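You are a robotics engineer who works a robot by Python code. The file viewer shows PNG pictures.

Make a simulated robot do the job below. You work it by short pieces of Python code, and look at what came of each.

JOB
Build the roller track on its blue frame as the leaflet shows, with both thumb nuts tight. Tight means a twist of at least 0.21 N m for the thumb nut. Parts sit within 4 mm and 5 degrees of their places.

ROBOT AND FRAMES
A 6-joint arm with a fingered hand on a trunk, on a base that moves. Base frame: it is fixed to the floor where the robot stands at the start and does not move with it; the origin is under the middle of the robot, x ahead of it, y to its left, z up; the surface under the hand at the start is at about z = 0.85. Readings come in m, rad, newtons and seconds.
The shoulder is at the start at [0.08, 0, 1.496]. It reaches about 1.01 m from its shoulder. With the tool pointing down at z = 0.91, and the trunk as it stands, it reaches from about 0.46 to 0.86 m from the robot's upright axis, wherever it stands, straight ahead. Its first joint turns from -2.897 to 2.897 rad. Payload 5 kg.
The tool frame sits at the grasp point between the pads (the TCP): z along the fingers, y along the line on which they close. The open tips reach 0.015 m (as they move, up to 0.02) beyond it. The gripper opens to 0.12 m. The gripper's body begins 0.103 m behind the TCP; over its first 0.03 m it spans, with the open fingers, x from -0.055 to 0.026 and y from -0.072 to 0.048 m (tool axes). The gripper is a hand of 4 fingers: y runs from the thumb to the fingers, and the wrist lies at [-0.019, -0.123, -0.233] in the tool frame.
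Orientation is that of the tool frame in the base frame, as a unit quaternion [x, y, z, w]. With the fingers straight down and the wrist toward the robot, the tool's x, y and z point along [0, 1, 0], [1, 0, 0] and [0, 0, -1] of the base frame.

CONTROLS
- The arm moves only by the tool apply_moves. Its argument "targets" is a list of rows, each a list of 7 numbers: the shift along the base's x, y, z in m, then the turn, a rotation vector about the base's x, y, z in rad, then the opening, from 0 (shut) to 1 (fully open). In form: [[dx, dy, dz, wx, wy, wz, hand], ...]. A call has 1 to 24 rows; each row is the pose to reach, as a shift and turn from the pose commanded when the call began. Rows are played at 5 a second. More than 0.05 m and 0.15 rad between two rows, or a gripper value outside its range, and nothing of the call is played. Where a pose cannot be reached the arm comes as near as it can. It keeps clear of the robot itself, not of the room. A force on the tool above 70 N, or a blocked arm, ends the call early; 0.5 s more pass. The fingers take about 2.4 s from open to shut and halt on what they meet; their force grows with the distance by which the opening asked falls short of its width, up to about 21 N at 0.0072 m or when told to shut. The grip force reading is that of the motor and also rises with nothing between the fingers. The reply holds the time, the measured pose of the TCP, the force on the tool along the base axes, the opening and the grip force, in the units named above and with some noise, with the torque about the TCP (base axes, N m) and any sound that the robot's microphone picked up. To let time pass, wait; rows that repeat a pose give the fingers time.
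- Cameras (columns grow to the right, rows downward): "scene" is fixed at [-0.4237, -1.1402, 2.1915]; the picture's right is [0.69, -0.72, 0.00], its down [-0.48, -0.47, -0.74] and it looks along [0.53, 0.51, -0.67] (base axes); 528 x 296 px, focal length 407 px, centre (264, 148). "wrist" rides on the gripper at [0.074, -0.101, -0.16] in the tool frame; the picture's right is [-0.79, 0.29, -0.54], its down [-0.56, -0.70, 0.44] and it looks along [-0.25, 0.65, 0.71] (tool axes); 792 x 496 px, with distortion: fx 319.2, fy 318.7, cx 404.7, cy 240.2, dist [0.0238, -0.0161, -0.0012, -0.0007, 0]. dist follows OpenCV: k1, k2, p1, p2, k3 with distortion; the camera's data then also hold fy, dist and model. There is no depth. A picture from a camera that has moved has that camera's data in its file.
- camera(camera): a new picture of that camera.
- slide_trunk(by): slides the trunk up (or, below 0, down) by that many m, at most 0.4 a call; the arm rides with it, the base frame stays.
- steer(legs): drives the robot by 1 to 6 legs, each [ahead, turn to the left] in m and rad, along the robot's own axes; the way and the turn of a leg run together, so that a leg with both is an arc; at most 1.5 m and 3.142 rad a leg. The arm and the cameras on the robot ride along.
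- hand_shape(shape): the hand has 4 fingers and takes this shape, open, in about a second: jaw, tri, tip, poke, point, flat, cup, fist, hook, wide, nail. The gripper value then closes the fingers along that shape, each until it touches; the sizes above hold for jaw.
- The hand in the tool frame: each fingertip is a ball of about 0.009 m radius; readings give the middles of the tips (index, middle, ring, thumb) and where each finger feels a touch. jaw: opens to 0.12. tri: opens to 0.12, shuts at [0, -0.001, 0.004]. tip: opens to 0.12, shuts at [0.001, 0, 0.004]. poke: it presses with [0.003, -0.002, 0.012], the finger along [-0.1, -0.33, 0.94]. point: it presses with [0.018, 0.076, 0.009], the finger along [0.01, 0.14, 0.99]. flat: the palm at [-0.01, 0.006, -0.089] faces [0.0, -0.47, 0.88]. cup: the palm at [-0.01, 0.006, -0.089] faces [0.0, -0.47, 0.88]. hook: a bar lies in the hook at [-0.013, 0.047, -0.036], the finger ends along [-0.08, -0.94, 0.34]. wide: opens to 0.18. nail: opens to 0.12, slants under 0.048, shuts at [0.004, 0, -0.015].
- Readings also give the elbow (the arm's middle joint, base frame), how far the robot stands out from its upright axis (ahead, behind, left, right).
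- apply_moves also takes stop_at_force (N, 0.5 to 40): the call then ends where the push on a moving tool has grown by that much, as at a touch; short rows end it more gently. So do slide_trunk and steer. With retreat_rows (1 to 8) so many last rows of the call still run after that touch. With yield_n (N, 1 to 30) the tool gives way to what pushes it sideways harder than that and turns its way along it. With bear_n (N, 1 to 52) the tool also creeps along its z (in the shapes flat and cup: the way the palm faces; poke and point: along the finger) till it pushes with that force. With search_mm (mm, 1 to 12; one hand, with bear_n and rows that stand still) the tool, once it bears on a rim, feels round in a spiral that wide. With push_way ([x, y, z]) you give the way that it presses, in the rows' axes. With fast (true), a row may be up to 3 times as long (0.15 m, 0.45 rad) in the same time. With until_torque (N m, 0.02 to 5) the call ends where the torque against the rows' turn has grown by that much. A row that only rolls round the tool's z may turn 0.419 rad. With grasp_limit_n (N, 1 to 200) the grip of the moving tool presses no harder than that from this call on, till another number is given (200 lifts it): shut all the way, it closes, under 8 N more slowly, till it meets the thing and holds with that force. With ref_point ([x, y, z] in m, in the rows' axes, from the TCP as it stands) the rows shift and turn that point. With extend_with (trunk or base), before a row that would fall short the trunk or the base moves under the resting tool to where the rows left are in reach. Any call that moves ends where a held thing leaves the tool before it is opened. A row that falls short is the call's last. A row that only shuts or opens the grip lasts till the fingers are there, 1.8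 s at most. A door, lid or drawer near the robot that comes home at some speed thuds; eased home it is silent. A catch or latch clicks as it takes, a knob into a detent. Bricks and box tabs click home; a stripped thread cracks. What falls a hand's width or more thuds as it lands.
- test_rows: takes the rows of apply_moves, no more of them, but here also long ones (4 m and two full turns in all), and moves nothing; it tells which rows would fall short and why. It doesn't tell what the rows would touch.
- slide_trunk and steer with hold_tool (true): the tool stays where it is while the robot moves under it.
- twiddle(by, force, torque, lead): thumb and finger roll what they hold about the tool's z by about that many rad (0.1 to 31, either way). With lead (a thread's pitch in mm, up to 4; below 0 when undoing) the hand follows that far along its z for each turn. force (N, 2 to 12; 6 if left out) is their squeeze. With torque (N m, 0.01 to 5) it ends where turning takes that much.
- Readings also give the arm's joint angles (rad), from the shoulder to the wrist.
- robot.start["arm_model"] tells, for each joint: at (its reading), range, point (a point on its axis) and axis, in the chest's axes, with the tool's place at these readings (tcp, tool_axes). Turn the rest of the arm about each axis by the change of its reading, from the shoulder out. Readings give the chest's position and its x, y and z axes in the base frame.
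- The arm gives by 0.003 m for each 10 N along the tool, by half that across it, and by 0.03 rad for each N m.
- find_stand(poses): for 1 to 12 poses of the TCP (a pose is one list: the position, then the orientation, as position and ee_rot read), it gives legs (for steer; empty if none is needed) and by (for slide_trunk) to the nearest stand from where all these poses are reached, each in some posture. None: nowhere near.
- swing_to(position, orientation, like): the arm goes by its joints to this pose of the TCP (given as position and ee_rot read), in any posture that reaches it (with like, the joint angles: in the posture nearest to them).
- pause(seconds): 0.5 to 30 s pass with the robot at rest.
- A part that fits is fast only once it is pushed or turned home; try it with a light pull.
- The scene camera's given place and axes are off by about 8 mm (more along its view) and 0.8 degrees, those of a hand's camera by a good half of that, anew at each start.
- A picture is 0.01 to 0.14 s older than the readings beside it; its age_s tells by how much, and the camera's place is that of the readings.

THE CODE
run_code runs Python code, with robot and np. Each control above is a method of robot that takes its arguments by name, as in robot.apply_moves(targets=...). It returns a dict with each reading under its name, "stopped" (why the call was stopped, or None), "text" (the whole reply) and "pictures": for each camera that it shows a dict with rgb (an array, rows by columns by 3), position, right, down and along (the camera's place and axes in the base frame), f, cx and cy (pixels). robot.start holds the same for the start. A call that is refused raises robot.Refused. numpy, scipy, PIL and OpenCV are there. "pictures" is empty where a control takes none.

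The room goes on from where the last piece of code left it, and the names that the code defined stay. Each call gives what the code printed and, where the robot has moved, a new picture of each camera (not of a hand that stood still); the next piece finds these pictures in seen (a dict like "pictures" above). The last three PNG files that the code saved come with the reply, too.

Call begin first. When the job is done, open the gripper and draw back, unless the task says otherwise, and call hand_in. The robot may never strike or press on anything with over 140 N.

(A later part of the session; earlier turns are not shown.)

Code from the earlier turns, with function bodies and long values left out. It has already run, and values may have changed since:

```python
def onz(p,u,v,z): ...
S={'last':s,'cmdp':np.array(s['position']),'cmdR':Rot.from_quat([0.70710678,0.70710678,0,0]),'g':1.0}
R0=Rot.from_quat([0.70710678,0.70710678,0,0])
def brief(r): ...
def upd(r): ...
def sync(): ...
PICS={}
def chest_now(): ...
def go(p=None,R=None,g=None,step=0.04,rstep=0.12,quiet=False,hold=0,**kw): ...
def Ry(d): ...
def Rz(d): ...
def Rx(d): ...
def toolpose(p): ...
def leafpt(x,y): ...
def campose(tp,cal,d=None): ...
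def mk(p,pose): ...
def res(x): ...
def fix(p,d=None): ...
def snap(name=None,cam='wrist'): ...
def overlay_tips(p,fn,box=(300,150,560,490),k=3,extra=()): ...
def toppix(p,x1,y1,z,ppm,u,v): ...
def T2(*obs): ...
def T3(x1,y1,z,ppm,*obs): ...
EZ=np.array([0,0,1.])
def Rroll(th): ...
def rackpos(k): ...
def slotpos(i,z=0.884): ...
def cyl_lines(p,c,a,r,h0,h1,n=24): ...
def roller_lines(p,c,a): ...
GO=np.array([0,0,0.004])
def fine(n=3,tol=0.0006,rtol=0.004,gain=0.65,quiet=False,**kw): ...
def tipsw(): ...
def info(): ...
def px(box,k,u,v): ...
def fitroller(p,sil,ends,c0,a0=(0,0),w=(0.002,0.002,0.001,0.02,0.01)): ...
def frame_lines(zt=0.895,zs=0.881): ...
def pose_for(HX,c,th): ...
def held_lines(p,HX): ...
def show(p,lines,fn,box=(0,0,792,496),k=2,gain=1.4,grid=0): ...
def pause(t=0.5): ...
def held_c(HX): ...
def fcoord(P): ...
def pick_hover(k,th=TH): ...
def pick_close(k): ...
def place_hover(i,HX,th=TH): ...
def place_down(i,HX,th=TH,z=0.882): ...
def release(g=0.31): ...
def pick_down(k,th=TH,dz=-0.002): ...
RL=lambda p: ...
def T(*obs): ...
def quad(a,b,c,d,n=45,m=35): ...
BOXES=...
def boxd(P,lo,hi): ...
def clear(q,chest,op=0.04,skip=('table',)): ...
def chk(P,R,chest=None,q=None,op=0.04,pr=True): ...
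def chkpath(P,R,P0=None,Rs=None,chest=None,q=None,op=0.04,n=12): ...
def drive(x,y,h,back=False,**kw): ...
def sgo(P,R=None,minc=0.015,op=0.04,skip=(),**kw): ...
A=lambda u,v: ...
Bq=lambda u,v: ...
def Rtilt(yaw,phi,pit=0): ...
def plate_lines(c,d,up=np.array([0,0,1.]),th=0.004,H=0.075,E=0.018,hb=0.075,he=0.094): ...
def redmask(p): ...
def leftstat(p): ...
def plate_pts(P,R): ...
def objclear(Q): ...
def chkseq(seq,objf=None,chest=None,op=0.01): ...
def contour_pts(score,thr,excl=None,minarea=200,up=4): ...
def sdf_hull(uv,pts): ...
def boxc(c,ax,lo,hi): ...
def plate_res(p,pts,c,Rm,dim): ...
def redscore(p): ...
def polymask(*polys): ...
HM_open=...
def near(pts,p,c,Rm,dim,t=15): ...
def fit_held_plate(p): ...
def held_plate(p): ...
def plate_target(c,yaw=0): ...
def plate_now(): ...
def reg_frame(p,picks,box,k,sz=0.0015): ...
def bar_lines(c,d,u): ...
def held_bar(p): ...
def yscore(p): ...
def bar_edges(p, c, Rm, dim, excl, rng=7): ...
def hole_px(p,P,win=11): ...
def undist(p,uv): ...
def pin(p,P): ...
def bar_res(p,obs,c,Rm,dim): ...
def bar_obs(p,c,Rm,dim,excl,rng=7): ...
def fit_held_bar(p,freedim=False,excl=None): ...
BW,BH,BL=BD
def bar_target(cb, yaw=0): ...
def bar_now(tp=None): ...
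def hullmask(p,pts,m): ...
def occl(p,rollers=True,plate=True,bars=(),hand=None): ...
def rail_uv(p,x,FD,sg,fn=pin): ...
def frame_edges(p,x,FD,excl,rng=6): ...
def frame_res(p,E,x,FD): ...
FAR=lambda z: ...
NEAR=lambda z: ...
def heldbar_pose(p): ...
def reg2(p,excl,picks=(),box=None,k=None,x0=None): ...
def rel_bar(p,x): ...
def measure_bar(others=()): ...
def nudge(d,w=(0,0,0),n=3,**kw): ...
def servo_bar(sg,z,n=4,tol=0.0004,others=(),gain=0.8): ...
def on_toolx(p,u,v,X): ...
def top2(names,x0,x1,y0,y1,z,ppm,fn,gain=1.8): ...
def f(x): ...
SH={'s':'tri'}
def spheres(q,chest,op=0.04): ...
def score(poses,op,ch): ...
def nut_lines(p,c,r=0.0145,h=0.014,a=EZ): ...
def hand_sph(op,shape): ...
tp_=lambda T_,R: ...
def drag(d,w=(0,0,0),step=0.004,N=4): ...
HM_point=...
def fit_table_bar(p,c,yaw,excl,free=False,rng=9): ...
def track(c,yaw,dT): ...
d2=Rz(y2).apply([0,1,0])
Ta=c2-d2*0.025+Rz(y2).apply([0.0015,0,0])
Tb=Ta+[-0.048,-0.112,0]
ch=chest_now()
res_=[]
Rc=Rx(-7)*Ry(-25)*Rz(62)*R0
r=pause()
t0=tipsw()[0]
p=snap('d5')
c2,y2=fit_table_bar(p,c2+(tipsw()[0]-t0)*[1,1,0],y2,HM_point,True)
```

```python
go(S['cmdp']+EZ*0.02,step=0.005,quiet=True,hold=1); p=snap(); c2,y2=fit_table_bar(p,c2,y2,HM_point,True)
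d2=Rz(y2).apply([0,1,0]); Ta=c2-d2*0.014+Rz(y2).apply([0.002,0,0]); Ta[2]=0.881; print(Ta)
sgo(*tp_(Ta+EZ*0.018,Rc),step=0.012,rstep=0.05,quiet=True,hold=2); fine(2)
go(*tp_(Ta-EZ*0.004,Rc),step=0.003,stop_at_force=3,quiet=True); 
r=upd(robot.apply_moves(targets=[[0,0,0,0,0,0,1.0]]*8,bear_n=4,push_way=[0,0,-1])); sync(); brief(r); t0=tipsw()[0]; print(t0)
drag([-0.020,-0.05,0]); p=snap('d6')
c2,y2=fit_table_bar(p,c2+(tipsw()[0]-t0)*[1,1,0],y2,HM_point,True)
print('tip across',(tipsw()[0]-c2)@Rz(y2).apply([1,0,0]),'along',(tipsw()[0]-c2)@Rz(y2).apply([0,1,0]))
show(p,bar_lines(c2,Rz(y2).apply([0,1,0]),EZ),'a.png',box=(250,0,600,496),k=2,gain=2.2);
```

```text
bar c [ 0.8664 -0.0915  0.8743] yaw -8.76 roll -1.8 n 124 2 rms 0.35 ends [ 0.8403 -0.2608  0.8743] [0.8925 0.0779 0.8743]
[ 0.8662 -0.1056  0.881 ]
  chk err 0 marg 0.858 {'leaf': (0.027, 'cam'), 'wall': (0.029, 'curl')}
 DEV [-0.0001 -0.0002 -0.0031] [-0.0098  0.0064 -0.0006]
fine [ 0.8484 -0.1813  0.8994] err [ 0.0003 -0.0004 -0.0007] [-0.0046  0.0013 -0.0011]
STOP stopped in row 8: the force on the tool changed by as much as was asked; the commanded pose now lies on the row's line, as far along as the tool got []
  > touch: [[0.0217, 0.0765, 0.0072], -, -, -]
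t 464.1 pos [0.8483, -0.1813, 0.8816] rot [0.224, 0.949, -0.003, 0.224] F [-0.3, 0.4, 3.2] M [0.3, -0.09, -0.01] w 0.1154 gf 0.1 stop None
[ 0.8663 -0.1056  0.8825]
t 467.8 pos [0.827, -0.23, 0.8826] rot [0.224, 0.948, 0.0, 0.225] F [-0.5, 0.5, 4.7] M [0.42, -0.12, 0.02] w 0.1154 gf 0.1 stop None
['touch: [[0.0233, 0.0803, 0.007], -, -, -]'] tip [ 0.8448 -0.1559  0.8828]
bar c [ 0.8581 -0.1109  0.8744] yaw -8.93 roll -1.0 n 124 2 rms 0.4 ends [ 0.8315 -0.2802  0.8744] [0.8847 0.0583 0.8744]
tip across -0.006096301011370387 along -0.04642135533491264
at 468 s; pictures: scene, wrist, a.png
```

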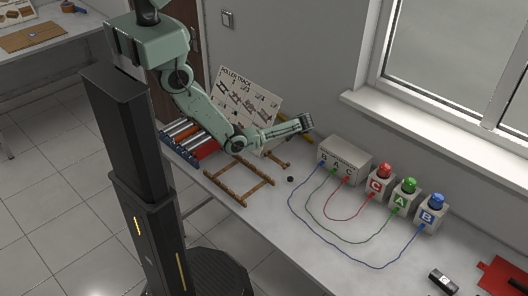

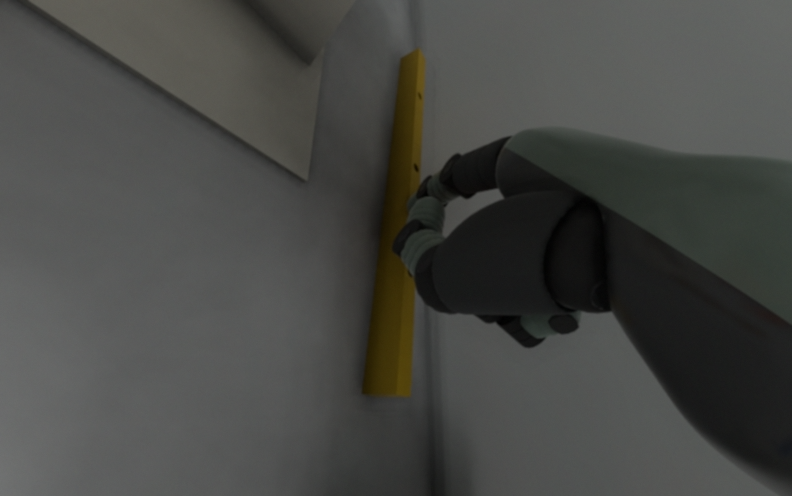

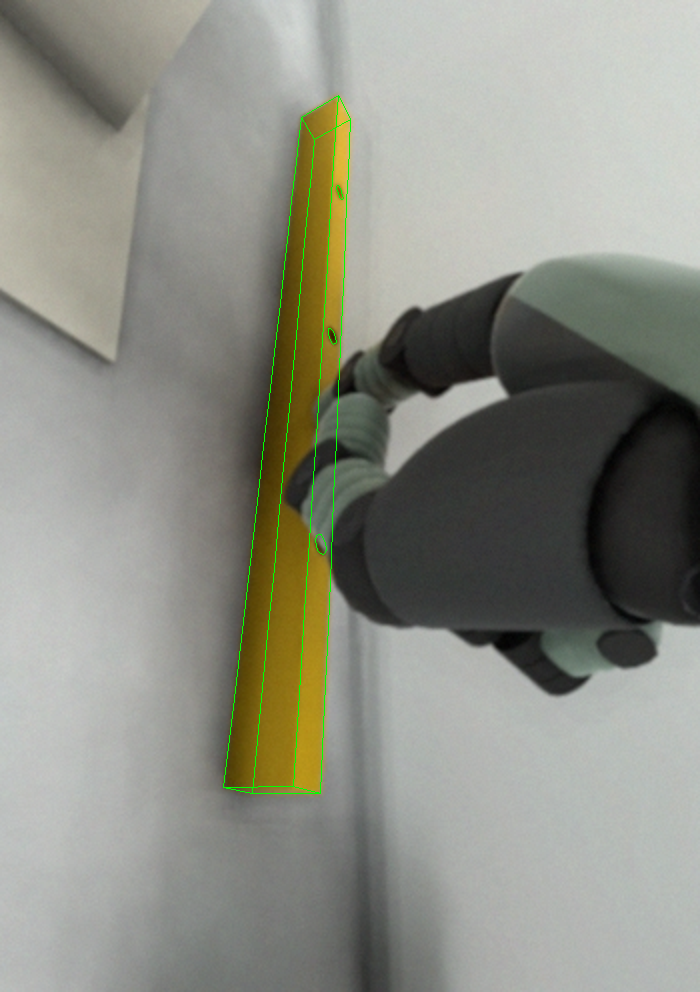

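```python
go(S['cmdp']+EZ*0.02,step=0.005,quiet=True,hold=1); p=snap(); c2,y2=fit_table_bar(p,c2,y2,HM_point,True)
Ta=c2.copy(); Ta[2]=0.881; Tb=Ta+[-0.034,-0.08,0]
Rd=Rx(2)*Ry(-25)*Rz(58)*R0
print(score([tp_(Ta,Rd)],0.04,ch),score([tp_(Tb,Rd)],0.04,ch))
sgo(*tp_(Ta+EZ*0.018,Rd),step=0.012,rstep=0.05,quiet=True,hold=2); fine(2)
go(*tp_(Ta-EZ*0.005,Rd),step=0.003,stop_at_force=3,quiet=True); 
r=upd(robot.apply_moves(targets=[[0,0,0,0,0,0,1.0]]*8,bear_n=4,push_way=[0,0,-1])); sync(); brief(r); t0=tipsw()[0]; print(t0)
drag([-0.017,-0.04,0]); p=snap('d7')
c2,y2=fit_table_bar(p,c2+(tipsw()[0]-t0)*[1,1,0],y2,HM_point,True)
print('tip across',(tipsw()[0]-c2)@Rz(y2).apply([1,0,0]),'along',(tipsw()[0]-c2)@Rz(y2).apply([0,1,0]))
show(p,bar_lines(c2,Rz(y2).apply([0,1,0]),EZ),'a.png',box=(250,0,600,496),k=2,gain=2.2);
```

```text
DEV [ 0.0003  0.0004 -0.003 ] [-0.0137  0.0055  0.0011]
bar c [ 0.8587 -0.1107  0.8733] yaw -8.96 roll -1.3 n 133 3 rms 0.28 ends [ 0.832  -0.2799  0.8733] [0.8853 0.0586 0.8733]
(0.039, ('leaf', 'cam'), 0.988) (0.013, ('box', 'wrist2'), 0.85)
  chk err 0.0001 marg 0.856 {'leaf': (0.036, 'cam'), 'wall': (0.041, 'curl')}
 DEV [-0.0015 -0.0026 -0.0033] [-0.0152  0.0044  0.0069]
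fine [ 0.8359 -0.1836  0.8861] err [ 0.0001 -0.0001 -0.    ] [-0.0012  0.0034 -0.0004]
STOP stopped in row 8: the force on the tool changed by as much as was asked; the commanded pose now lies on the row's line, as far along as the tool got []
  > touch: [[0.0204, 0.0733, 0.0068], -, -, -]
t 476.2 pos [0.8354, -0.183, 0.868] rot [0.273, 0.937, 0.079, 0.205] F [-0.8, 0.3, 3.1] M [0.29, -0.1, 0.04] w 0.0 gf 0.1 stop None
[ 0.8589 -0.1104  0.8819]
t 479.3 pos [0.82, -0.223, 0.8676] rot [0.273, 0.937, 0.079, 0.205] F [0.8, 0.4, 3.9] M [0.26, -0.08, 0.0] w 0.115 gf 0.0 stop None
['touch: [[0.0206, 0.0735, 0.0059], -, -, -]'] tip [ 0.8419 -0.1504  0.881 ]
bar c [ 0.8434 -0.1505  0.8735] yaw -9.44 roll 0.2 n 117 2 rms 0.31 ends [ 0.8153 -0.3195  0.8735] [0.8715 0.0185 0.8735]
tip across -0.0014435388061023024 along -0.00012603197239764016
at 479 s; pictures: scene, wrist, a.png
```

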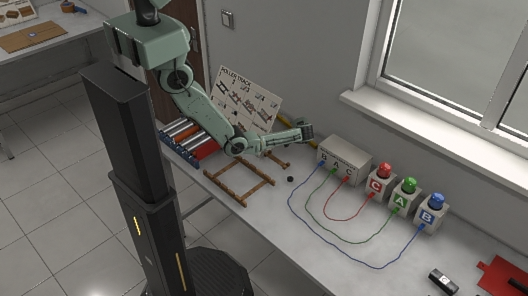

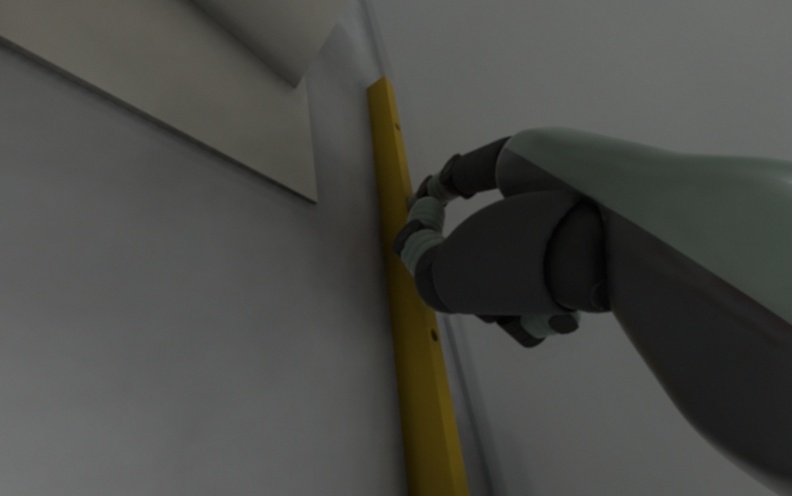

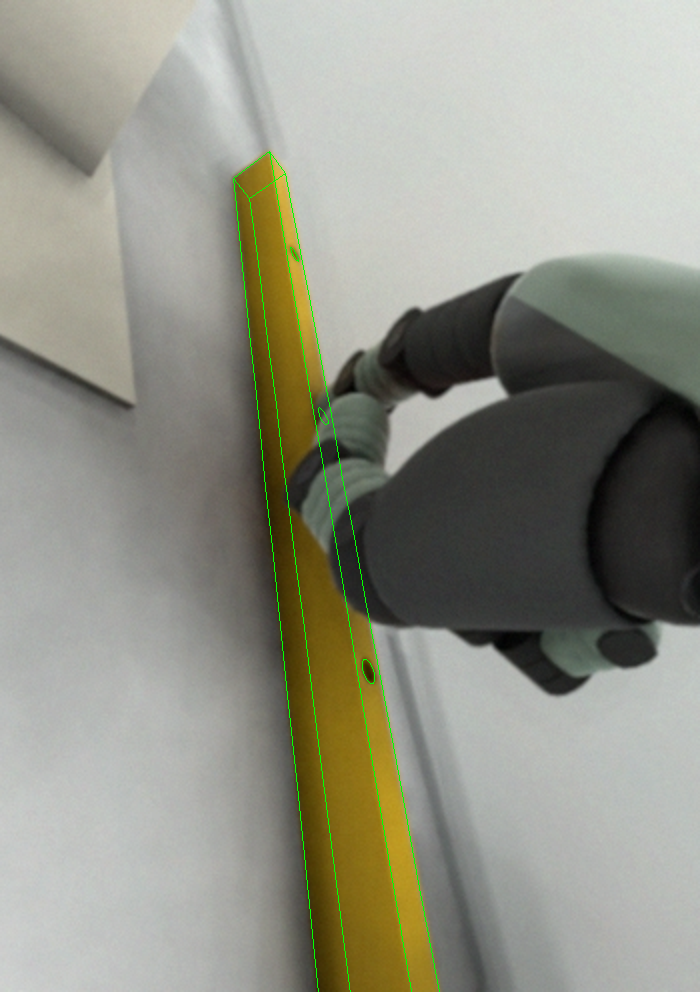

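```python
q,e,m,c=chk(S['cmdp']+[-0.015,-0.035,0],S['cmdR']); assert c['box'][0]>0.008
t0=tipsw()[0]; drag([-0.015,-0.035,0])
go(S['cmdp']+[0,0.004,0.02],step=0.005,quiet=True); go(S['cmdp']+[-0.01,0.01,0.03],step=0.01,quiet=True,hold=2); p=snap('d8')
c2,y2=fit_table_bar(p,c2+[-0.015,-0.035,0],y2,HM_point,True)
SH['s']='tri'; d2=Rz(y2).apply([0,1,0])
for s_ in (0,0.015,0.03):
    for phi in (20,25,30,35,40):
        R=Rtilt(y2,phi); P=c2-d2*s_-EZ*0.012-R.apply(GO); q,e,m,c=chk(P,R,op=0.03,pr=False)
        C,Rr,N=hand_sph(0.03,'tri'); W=P+R.apply(C); i=[j for j,n in enumerate(N) if n=='curl']
        print(s_,phi,round(m,2),{k:v for k,v in c.items() if v[0]<0.04},'curl low',round((W[i,2]-np.array(Rr)[i]).min(),3))
SH['s']='point'
```

```text
[ 0.805 -0.258  0.868] q [ 0.45  0.38  0.    1.07  0.96 -1.14 -1.84] err 0.0 marg 0.864 {'wall': (0.073, 'curl'), 'box': (0.014, 'wrist2'), 'table': (0.035, 'thumb')}
t 482.2 pos [0.8048, -0.2579, 0.8664] rot [0.275, 0.936, 0.08, 0.206] F [0.4, 0.7, 4.1] M [0.28, -0.11, 0.02] w 0.115 gf 0.1 stop None
['touch: [[0.021, 0.0734, 0.0056], -, -, -]'] tip [ 0.827  -0.1854  0.88  ]
bar c [ 0.827  -0.1832  0.8743] yaw -9.7 roll -1.1 n 133 3 rms 0.35 ends [ 0.7981 -0.3521  0.8743] [ 0.8559 -0.0143  0.8743]
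0 20 1.09 {'leaf': (0.011, 'cam'), 'wall': (0.02, 'fing'), 'table': (0.009, 'fing')} curl low 0.879
0 25 1.1 {'leaf': (0.009, 'cam'), 'wall': (0.021, 'fing'), 'table': (0.008, 'fing')} curl low 0.875
0 30 1.1 {'leaf': (0.01, 'cam'), 'wall': (0.021, 'fing'), 'table': (0.006, 'fing')} curl low 0.87
0 35 1.04 {'leaf': (0.017, 'cam'), 'wall': (0.022, 'fing'), 'table': (0.005, 'fing')} curl low 0.866
0 40 0.97 {'leaf': (0.028, 'cam'), 'wall': (0.022, 'fing'), 'box': (0.035, 'wrist'), 'table': (0.003, 'fing')} curl low 0.861
0.015 20 1.08 {'leaf': (0.009, 'cam'), 'wall': (0.023, 'fing'), 'table': (0.009, 'fing')} curl low 0.879
0.015 25 1.09 {'leaf': (0.009, 'cam'), 'wall': (0.023, 'fing'), 'table': (0.008, 'fing')} curl low 0.875
0.015 30 1.09 {'leaf': (0.016, 'cam'), 'wall': (0.024, 'fing'), 'table': (0.006, 'fing')} curl low 0.87
0.015 35 1.03 {'leaf': (0.027, 'cam'), 'wall': (0.024, 'fing'), 'box': (0.038, 'wrist2'), 'table': (0.005, 'fing')} curl low 0.866
0.015 40 0.96 {'leaf': (0.039, 'cam'), 'wall': (0.025, 'fing'), 'box': (0.023, 'wrist2'), 'table': (0.003, 'fing')} curl low 0.861
0.03 20 1.07 {'leaf': (0.01, 'cam'), 'wall': (0.025, 'fing'), 'table': (0.009, 'fing')} curl low 0.879
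0.03 25 1.07 {'leaf': (0.016, 'cam'), 'wall': (0.026, 'fing'), 'table': (0.008, 'fing')} curl low 0.875
0.03 30 1.07 {'leaf': (0.026, 'cam'), 'wall': (0.026, 'fing'), 'box': (0.039, 'wrist2'), 'table': (0.006, 'fing')} curl low 0.87
0.03 35 1.02 {'leaf': (0.038, 'cam'), 'wall': (0.027, 'fing'), 'box': (0.024, 'wrist2'), 'table': (0.005, 'fing')} curl low 0.866
0.03 40 0.94 {'wall': (0.027, 'fing'), 'box': (0.011, 'wrist2'), 'table': (0.003, 'fing')} curl low 0.861
at 485 s; pictures: scene, wrist
```

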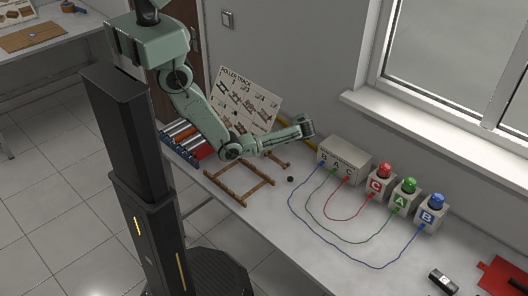

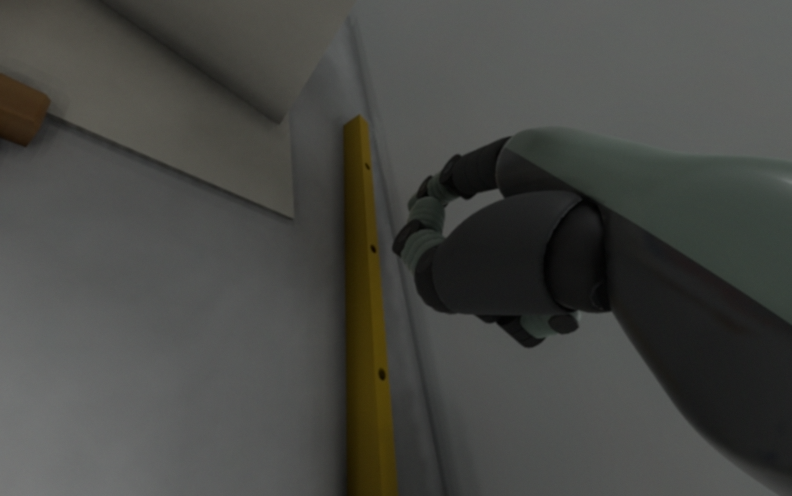

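```python
SH['s']='tri'
for yw in (0,4):
  for s_ in (0.015,0.03,0.04):
    for phi in (12,16,20):
        R=Rtilt(yw,phi); P=c2-d2*s_-EZ*0.010-R.apply(GO); q,e,m,c=chk(P,R,op=0.032,pr=False)
        print(yw,s_,phi,round(m,2),{k:v for k,v in c.items() if v[0]<0.04})
SH['s']='point'
```

```text
0 0.015 12 1.02 {'leaf': (0.006, 'cam'), 'wall': (0.021, 'fing'), 'table': (0.013, 'fing')}
0 0.015 16 1.02 {'leaf': (0.006, 'cam'), 'wall': (0.021, 'fing'), 'table': (0.012, 'fing')}
0 0.015 20 1.01 {'leaf': (0.008, 'cam'), 'wall': (0.021, 'fing'), 'table': (0.011, 'fing')}
0 0.03 12 1.01 {'leaf': (0.005, 'cam'), 'wall': (0.023, 'fing'), 'table': (0.013, 'fing')}
0 0.03 16 1.01 {'leaf': (0.008, 'cam'), 'wall': (0.023, 'fing'), 'table': (0.012, 'fing')}
0 0.03 20 1.0 {'leaf': (0.015, 'cam'), 'wall': (0.023, 'fing'), 'table': (0.011, 'fing')}
0 0.04 12 1.01 {'leaf': (0.007, 'cam'), 'wall': (0.025, 'fing'), 'table': (0.013, 'fing')}
0 0.04 16 1.0 {'leaf': (0.013, 'cam'), 'wall': (0.025, 'fing'), 'table': (0.012, 'fing')}
0 0.04 20 0.99 {'leaf': (0.022, 'cam'), 'wall': (0.025, 'fing'), 'table': (0.011, 'fing')}
4 0.015 12 1.0 {'leaf': (0.004, 'cam'), 'wall': (0.019, 'fing'), 'table': (0.013, 'fing')}
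4 0.015 16 0.99 {'leaf': (0.006, 'cam'), 'wall': (0.019, 'fing'), 'table': (0.012, 'fing')}
4 0.015 20 0.98 {'leaf': (0.012, 'cam'), 'wall': (0.019, 'fing'), 'table': (0.011, 'fing')}
4 0.03 12 0.99 {'leaf': (0.005, 'cam'), 'wall': (0.022, 'fing'), 'table': (0.013, 'fing')}
4 0.03 16 0.98 {'leaf': (0.011, 'cam'), 'wall': (0.022, 'fing'), 'table': (0.012, 'fing')}
4 0.03 20 0.97 {'leaf': (0.02, 'cam'), 'wall': (0.022, 'fing'), 'table': (0.011, 'fing')}
4 0.04 12 0.98 {'leaf': (0.009, 'cam'), 'wall': (0.024, 'fing'), 'table': (0.013, 'fing')}
4 0.04 16 0.97 {'leaf': (0.017, 'cam'), 'wall': (0.023, 'fing'), 'table': (0.012, 'fing')}
4 0.04 20 0.96 {'leaf': (0.027, 'cam'), 'wall': (0.023, 'fing'), 'table': (0.011, 'fing')}
at 485 s; pictures: none, as the robot has not moved
```

```python
print(onz(PICS['v1'],326,454,0.85),onz(PICS['v1'],413,405,0.85),onz(PICS['v3'],341,445,0.85),onz(PICS['pl6'],387,249,0.85),T(('v1',381,462),('pl6',371,178),('v3',404,449)),T(('v1',474,402),('pl6',335,143)))
SH['s']='tri'
Rg2=Rtilt(-2,20); G2=c2-d2*0.04; G2[2]=0.864; Pg2=G2-Rg2.apply(GO)
dh=Rz(-2).apply([0,1,0]); BHH=dict(c=Rg2.inv().apply(np.array([*(G2+dh*0.04)[:2],0.8735])-Pg2),d=Rg2.inv().apply(dh),u=Rg2.inv().apply(EZ))
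def bar_pts(P,R):
    c=P+R.apply(BHH['c']);d=R.apply(BHH['d']);u=R.apply(BHH['u'])
    return np.array([c+d*a-u*b for a in np.linspace(-BL,BL,20) for b in (0,BH)])
out=[(Pg2+[0.005,-0.008,0.04],Rg2),(Pg2+[0.005,-0.01,0.15],Rg2),([0.80,-0.27,1.03],Rtilt(-10,20)),([0.76,-0.33,1.04],Rtilt(-20,20)),([0.69,-0.40,1.04],Rtilt(-20,20)),([0.56,-0.50,1.02],Rtilt(-10,20))]
sv=(S['cmdp'],S['cmdR']); S['cmdp'],S['cmdR']=Pg2,Rg2
chkseq(out,bar_pts,op=0.015); S['cmdp'],S['cmdR']=sv; SH['s']='point'
```

```text
[ 0.741 -0.382  0.85 ] [ 0.8544 -0.3838  0.85  ] [ 0.7386 -0.3817  0.85  ] [ 0.7378 -0.3835  0.85  ] (array([ 0.7376, -0.3827,  0.9668]), [0.0015, 0.0019, 0.0007]) (array([ 0.8377, -0.3825,  0.971 ]), [0.0002, 0.0002])
path to [ 0.825 -0.232  0.908] q [ 0.33  0.4   0.    1.25  0.5  -1.1  -0.26] err 0 marg 0.903 {'leaf': (0.018, 'cam'), 'wall': (0.028, 'fing'), 'sill': (0.072, 'palm0'), 'box': (0.051, 'wrist2'), 'table': (0.011, 'fing')}
   obj {'box': 0.018, 'table': 0.004}
path to [ 0.825 -0.234  1.018] q [ 0.33  0.43  0.    1.52  0.45 -1.38 -0.12] err 0 marg 0.63 {'leaf': (0.016, 'cam'), 'wall': (0.028, 'fing'), 'sill': (0.024, 'palm'), 'box': (0.054, 'palm'), 'table': (0.051, 'fing')}
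   obj {'box': 0.017}
path to [ 0.8  -0.27  1.03] q [ 0.38  0.37  0.    1.65  0.4  -1.41 -0.01] err 0 marg 0.595 {'leaf': (0.06, 'cam'), 'wall': (0.028, 'fing'), 'sill': (0.009, 'palm')}
   obj {'box': 0.024}
path to [ 0.76 -0.33  1.04] q [ 0.49  0.3   0.    1.78  0.36 -1.45  0.07] err 0 marg 0.555 {'wall': (0.054, 'fing'), 'sill': (0.014, 'palm'), 'box': (0.055, 'ftip')}
   obj {'box': 0.033}
path to [ 0.69 -0.4   1.04] q [ 0.7   0.26  0.    1.85  0.47 -1.54 -0.09] err 0.0001 marg 0.462 {'sill': (0.041, 'fing'), 'box': (0.043, 'ftip')}
   obj {'box': 0.042}
path to [ 0.56 -0.5   1.02] q [ 1.07  0.28  0.    1.75  0.71 -1.75 -0.53] err 0.0001 marg 0.253 {'box': (0.05, 'ftip')}
   obj {}
at 485 s; pictures: none, as the robot has not moved
```

```python
BOXES['box']=([0.735,-0.62,0.85],[0.845,-0.381,0.973])
sgo([0.76,-0.28,0.98],Rx(-5)*Ry(-15)*Rz(45)*R0,quiet=True,minc=0.012); sgo([0.66,-0.31,1.03],Rz(15)*R0,quiet=True)
r=upd(robot.hand_shape(shape='tri')); SH['s']='tri'; go(g=0.28,hold=2,quiet=True)
sgo([0.76,-0.27,0.98],Rtilt(-2,15),quiet=True,hold=3); p=snap('e0'); c2,y2=fit_table_bar(p,c2,y2,HM_open,True)
d2=Rz(y2).apply([0,1,0]); G2=c2-d2*0.04; G2[2]=0.864; Pg2=G2-Rg2.apply(GO)
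sgo(Pg2+[0,-0.008,0.045],Rg2,step=0.02,quiet=True,hold=2,minc=0.012); fine(2); p=snap('e1'); c2,y2=fit_table_bar(p,c2,y2,HM_open,True)
show(p,bar_lines(c2,Rz(y2).apply([0,1,0]),EZ),'a.png',box=(60,80,700,496),k=2.2,gain=2.0);
```

```text
chk err 0 marg 0.586 {}
  chk err 0 marg 0.334 {}
  chk err 0.0001 marg 0.357 {}
bar c [ 0.8286 -0.1844  0.8731] yaw -9.56 roll -0.2 n 104 3 rms 0.21 ends [ 0.8001 -0.3534  0.8731] [ 0.8571 -0.0155  0.8731]
  chk err 0 marg 0.641 {'leaf': (0.018, 'cam'), 'wall': (0.019, 'fing')}
fine [ 0.8225 -0.2345  0.9118] err [ 0.0006 -0.0012 -0.001 ] [-0.0022  0.0024  0.0052]
bar c [ 0.8274 -0.1858  0.8741] yaw -9.63 roll 0.4 n 149 2 rms 0.31 ends [ 0.7988 -0.3547  0.8741] [ 0.8561 -0.0169  0.8741]
at 496 s; pictures: scene, wrist, a.png
```

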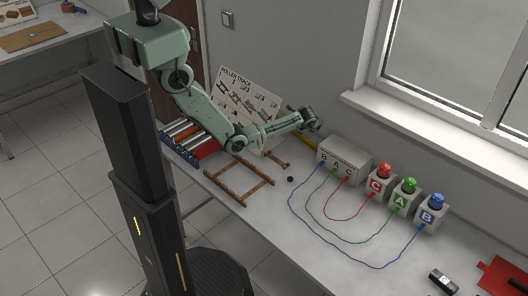

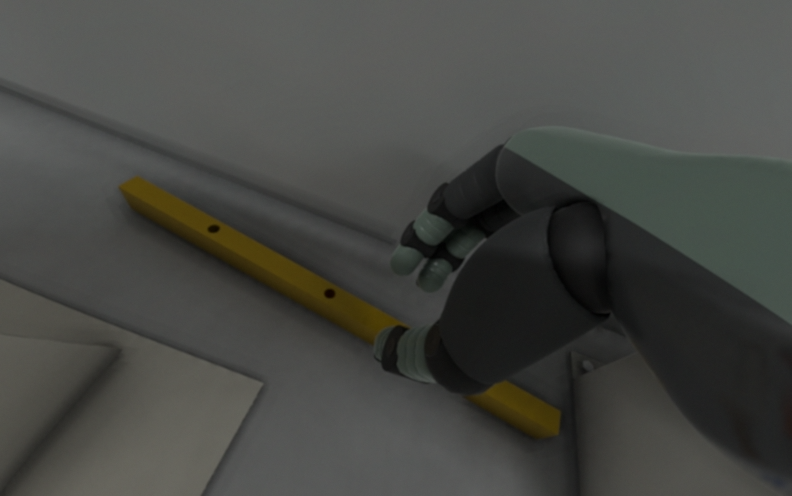

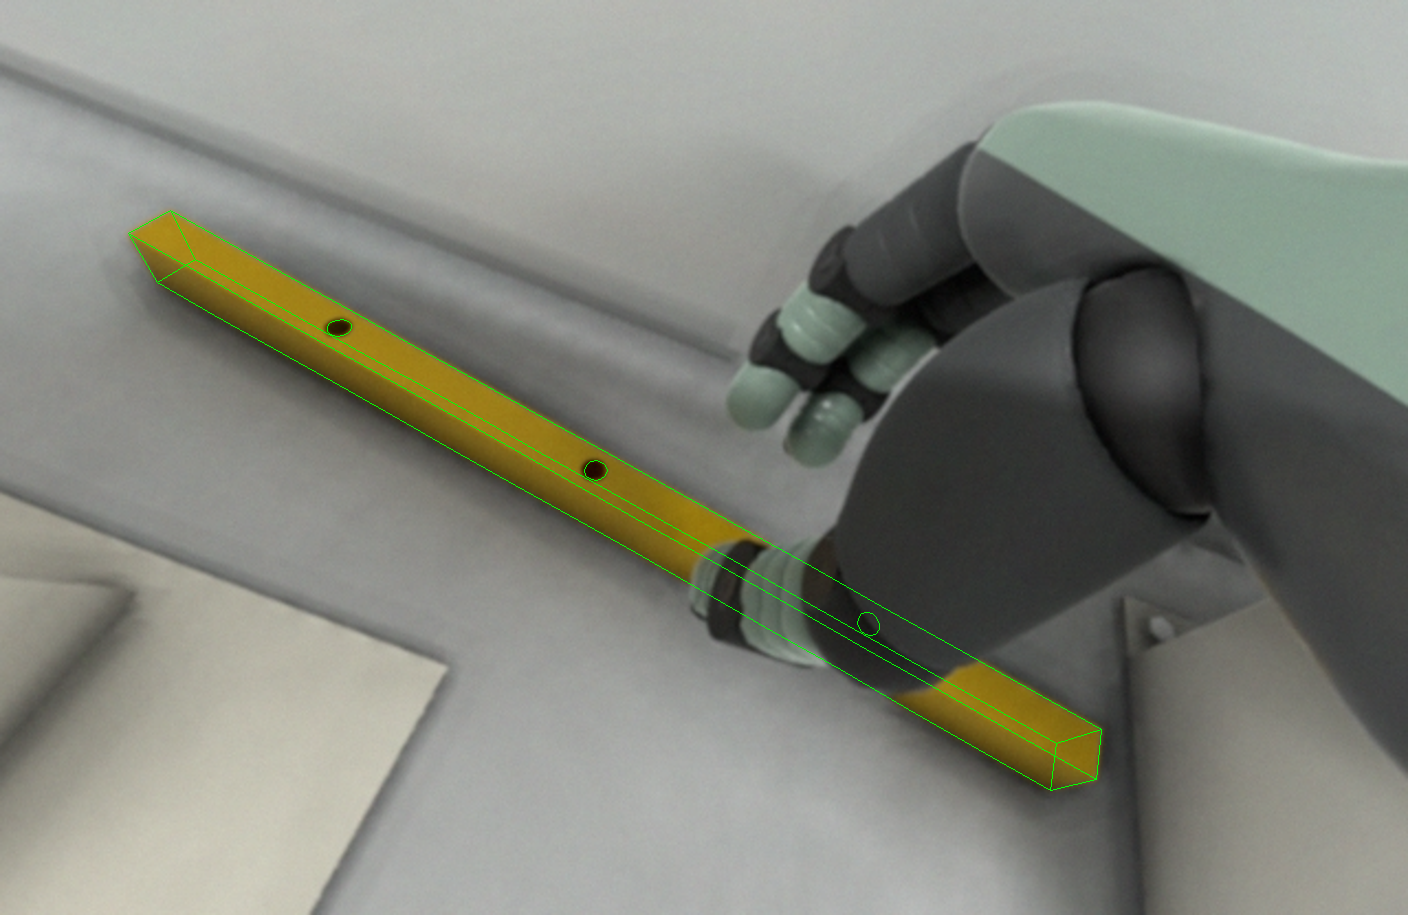

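```python
r=robot.pause(seconds=0.5)
print(r['text'])
print(c2,y2,Pg2,G2)
p=snap('pre2','wrist')
from PIL import Image
Image.fromarray(p['rgb']).save('w.png')
ps=robot.camera(camera='scene')['pictures']['scene']
Image.fromarray(ps['rgb']).resize((1056,592)).save('s.png')
```

```text
clock: 496.2
position: [0.8226, -0.2344, 0.912]
ee_rot: [0.707, 0.686, 0.123, -0.121]
contact_force: [-0.3, 0.8, -0.1]
mean force: [-0.38, 0.44, 0.08]
moment: [-0.02, 0.0, -0.02]
width: 0.0329
grip_force: 0.0
shape: tri
fingertips: [[0.0104, 0.025, 0.0046], [-0.0114, 0.0262, 0.004], [-0.0338, -0.0082, -0.0651], [-0.0005, -0.0273, 0.0041]]
joint angles: [0.328, 0.391, 0.0, 1.267, 0.494, -1.121, -0.26]
elbow: [0.3699, -0.2223, 1.1353]
trunk travel left (down, up): [-0.775, 0.065]
robot x, y, heading: [0.1059, -0.1648, 0.015]
stands out: [0.783, 0.296, 0.338, 0.338]
chest position: [0.1089, -0.1655, 1.4956]
chest axes: [[0.9999, 0.0166, -0.0001], [-0.0166, 0.9999, 0.0001], [0.0001, -0.0001, 1.0]]
[ 0.8274 -0.1858  0.8741] -9.628920988271897 [ 0.8219 -0.2253  0.8678] [ 0.8219 -0.2239  0.864 ]
at 496 s; pictures: scene, wrist, w.png, s.png
```

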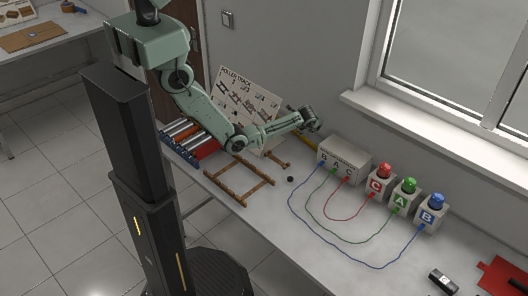

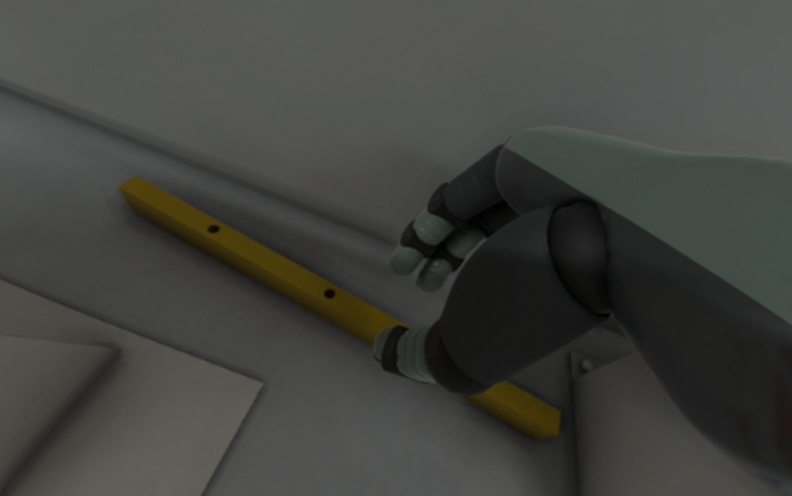

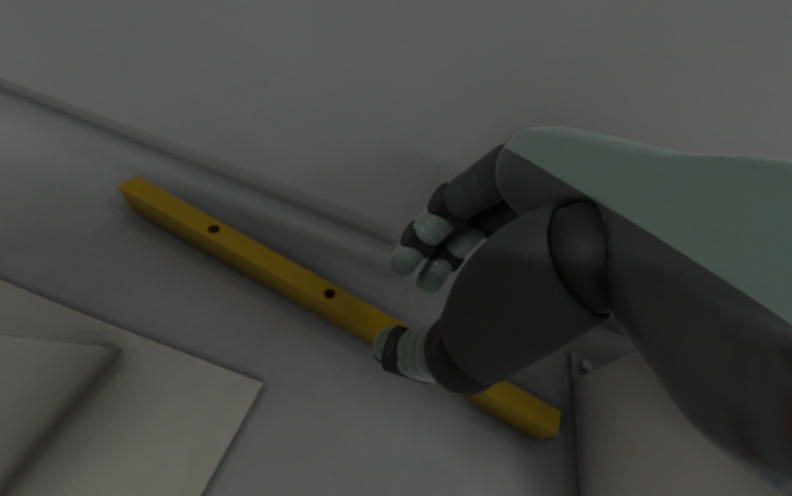

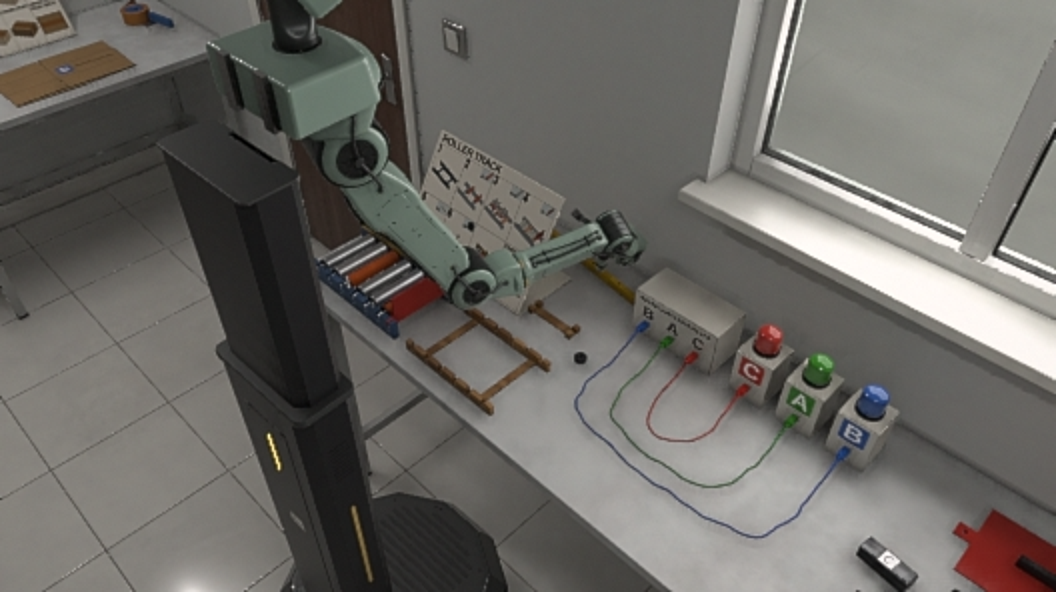

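```python
print(BOXES); print(BHH)
d2=Rz(y2).apply([0,1,0])
show(p,bar_lines(c2,d2,np.array([0,0,1.])),'w.png',k=1.5)
```

```text
{'sill': ([0.85, -2, 1.1], [1.2, -0.35, 1.18]), 'box': ([0.735, -0.62, 0.85], [0.845, -0.381, 0.973]), 'lamps': ([0.7, -1.0, 0.85], [0.83, -0.6, 1.03]), 'frame': ([0.32, -0.02, 0.85], [0.52, 0.335, 0.93]), 'table': ([0.27, -2, 0.8], [0.91, 0.36, 0.85]), 'brace': ([0.62, -0.09, 0.85], [0.765, 0.2, 0.9]), 'stop': ([0.34, -0.006, 0.85], [0.495, 0.008, 0.955])}
{'c': array([0.0408, 0.    , 0.0088]), 'd': array([0.9397, 0.    , 0.342 ]), 'u': array([ 0.342 ,  0.    , -0.9397])}
at 496 s; pictures: w.png
```

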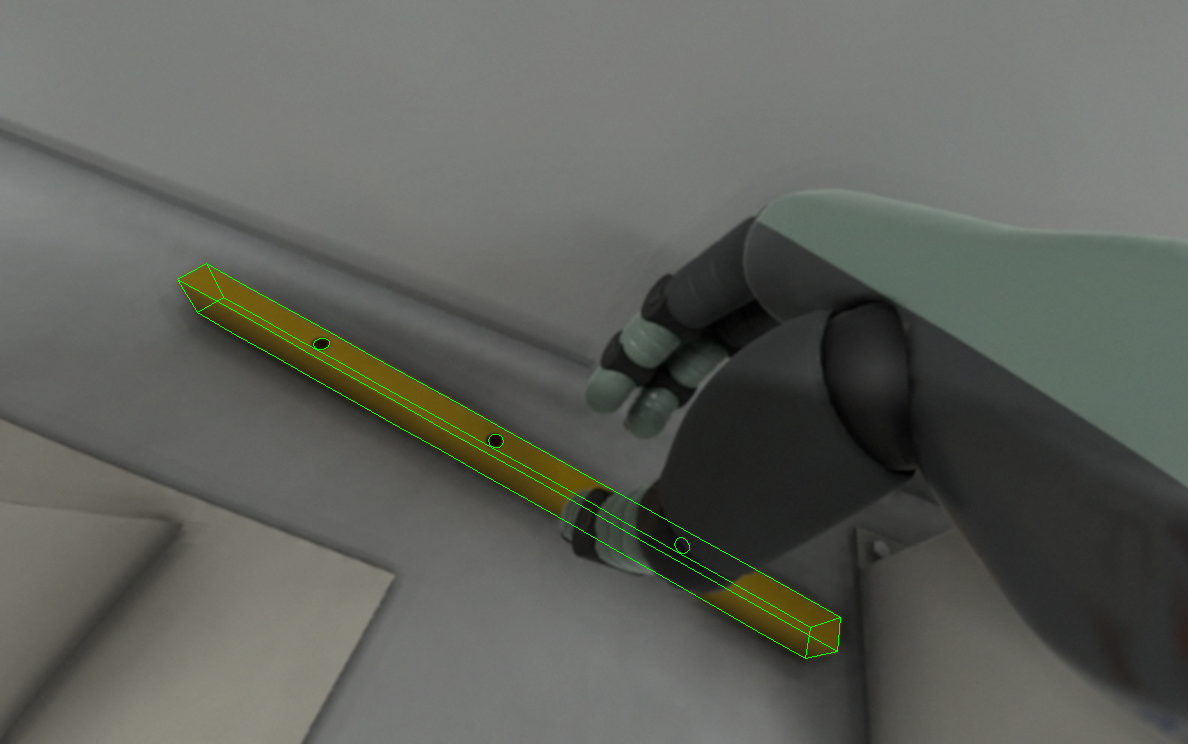

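```python
Pg2=np.array([0.8219,-0.2253,0.8688])
sgo(Pg2,Rg2,minc=0.0,op=0.04,skip=('table',),step=0.012,stop_at_force=3)
pause(); print(tipsw())
p=snap('g2a'); show(p,bar_lines(c2,d2,np.array([0,0,1.])),'w.png',k=1.5)
```

```text
chk err 0 marg 0.898 {'leaf': (0.018, 'cam'), 'wall': (0.019, 'fing')}
t 498.4 pos [0.8209, -0.2252, 0.8697] rot [0.707, 0.686, 0.123, -0.121] F [0.8, 0.4, 0.6] M [0.02, -0.03, 0.0] w 0.0329 gf 0.0 stop None
[[ 0.8462 -0.2147  0.8689]
 [ 0.8468 -0.2354  0.8621]
 [ 0.8112 -0.2789  0.9196]
 [ 0.7936 -0.2236  0.8658]]
at 499 s; pictures: scene, wrist, w.png
```

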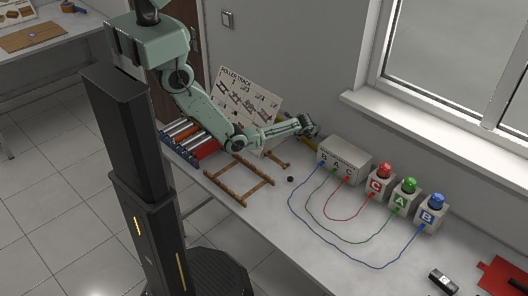

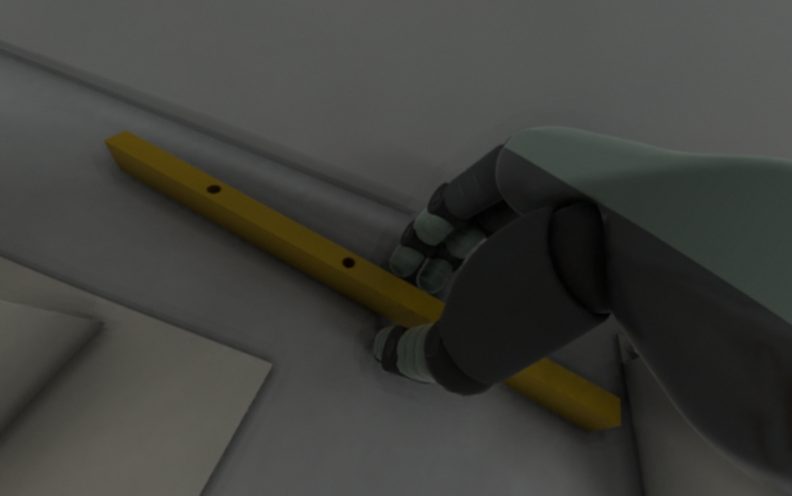

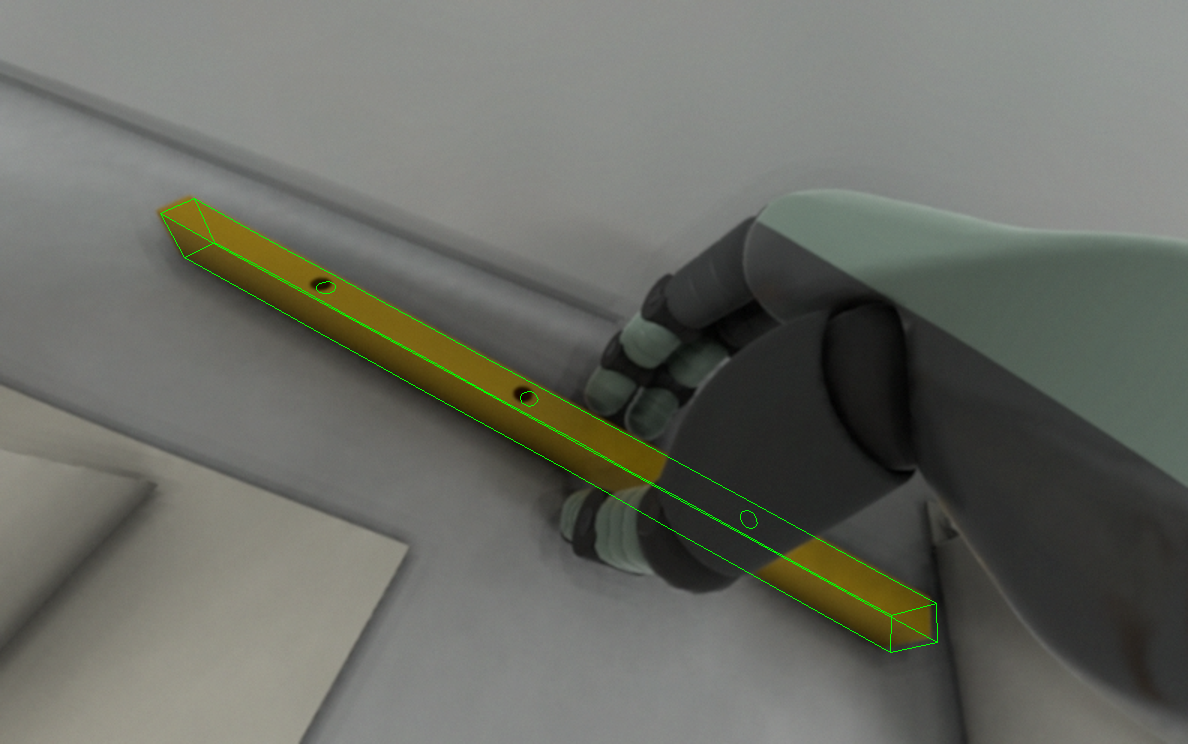

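```python
nudge([0.0005,0,-0.001],stop_at_force=3)
r=go(g=0.0,hold=3,grasp_limit_n=7); print(r['text'])
r=go(g=0.0,hold=2,grasp_limit_n=20); print(r['text'])
pause(); print(tipsw())
p=snap('g2b'); fit_held_bar(p); show(p,held_bar(p),'w.png',k=1.5)
```

```text
t 501.5 pos [0.8231, -0.2246, 0.8685] rot [0.707, 0.686, 0.126, -0.116] F [0.7, 0.4, 3.5] M [-0.04, -0.06, -0.01] w 0.0102 gf 6.5 stop None
  > touch: [[0.0125, 0.0074, 0.0053], [-0.0138, 0.0055, 0.0098], -, [-0.0013, -0.0104, 0.003]]
clock: 501.5
position: [0.8231, -0.2246, 0.8685]
ee_rot: [0.707, 0.686, 0.126, -0.116]
contact_force: [0.7, 0.4, 3.5]
mean force: [1.06, -0.04, 3.34]
moment: [-0.04, -0.06, -0.01]
width: 0.0102
grip_force: 6.5
shape: tri
fingertips: [[0.0102, 0.0145, 0.0047], [-0.0108, 0.0103, 0.0035], [-0.0334, -0.0078, -0.0692], [-0.0002, -0.018, 0.0033]]
touch: [[0.0125, 0.0074, 0.0053], [-0.0138, 0.0055, 0.0098], -, [-0.0013, -0.0104, 0.003]]
joint angles: [0.312, 0.391, 0.0, 1.138, 0.524, -0.993, -0.319]
elbow: [0.3732, -0.2222, 1.1372]
joints allow a turn about the tool's z of: [1.745, -0.698]
trunk travel left (down, up): [-0.775, 0.065]
robot x, y, heading: [0.1059, -0.1648, 0.015]
stands out: [0.772, 0.296, 0.338, 0.338]
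chest position: [0.1082, -0.1645, 1.4947]
chest axes: [[0.9999, 0.0167, 0.0003], [-0.0167, 0.9999, -0.0001], [-0.0003, 0.0001, 1.0]]
t 502.4 pos [0.823, -0.2246, 0.8682] rot [0.707, 0.686, 0.125, -0.117] F [1.6, 1.3, 3.0] M [-0.04, -0.09, -0.01] w 0.0102 gf 19.6 stop None
  > touch: [[0.012, 0.0071, 0.0058], [-0.0124, 0.0056, 0.0067], -, [-0.0009, -0.0094, 0.0023]]
clock: 502.4
position: [0.823, -0.2246, 0.8682]
ee_rot: [0.707, 0.686, 0.125, -0.117]
contact_force: [1.6, 1.3, 3.0]
mean force: [0.66, 0.5, 3.27]
moment: [-0.04, -0.09, -0.01]
width: 0.0102
grip_force: 19.6
shape: tri
fingertips: [[0.0108, 0.0131, 0.0048], [-0.0122, 0.011, 0.0037], [-0.0329, -0.0062, -0.0775], [-0.0002, -0.017, 0.0033]]
touch: [[0.012, 0.0071, 0.0058], [-0.0124, 0.0056, 0.0067], -, [-0.0009, -0.0094, 0.0023]]
joint angles: [0.312, 0.391, 0.0, 1.138, 0.524, -0.991, -0.319]
elbow: [0.3732, -0.2222, 1.1372]
joints allow a turn about the tool's z of: [1.745, -0.698]
trunk travel left (down, up): [-0.775, 0.065]
robot x, y, heading: [0.1059, -0.1648, 0.015]
stands out: [0.771, 0.296, 0.338, 0.338]
chest position: [0.1084, -0.1644, 1.4947]
chest axes: [[0.9999, 0.0166, 0.0002], [-0.0166, 0.9999, -0.0002], [-0.0002, 0.0002, 1.0]]
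[[ 0.8365 -0.2132  0.8674]
 [ 0.8337 -0.2352  0.8607]
 [ 0.8165 -0.2811  0.93  ]
 [ 0.8061 -0.2231  0.8649]]
bar {'c': array([0.0419, 0.0012, 0.0076]), 'd': array([0.933 , 0.1026, 0.3449]), 'u': array([ 0.3452,  0.0153, -0.9384])} n 86 1 rms 0.29 sd [0.0019 0.0005 0.0026 0.0119 0.0242 0.0044] [0.0144 0.0237 0.1713]
at 503 s; pictures: scene, wrist, w.png
```

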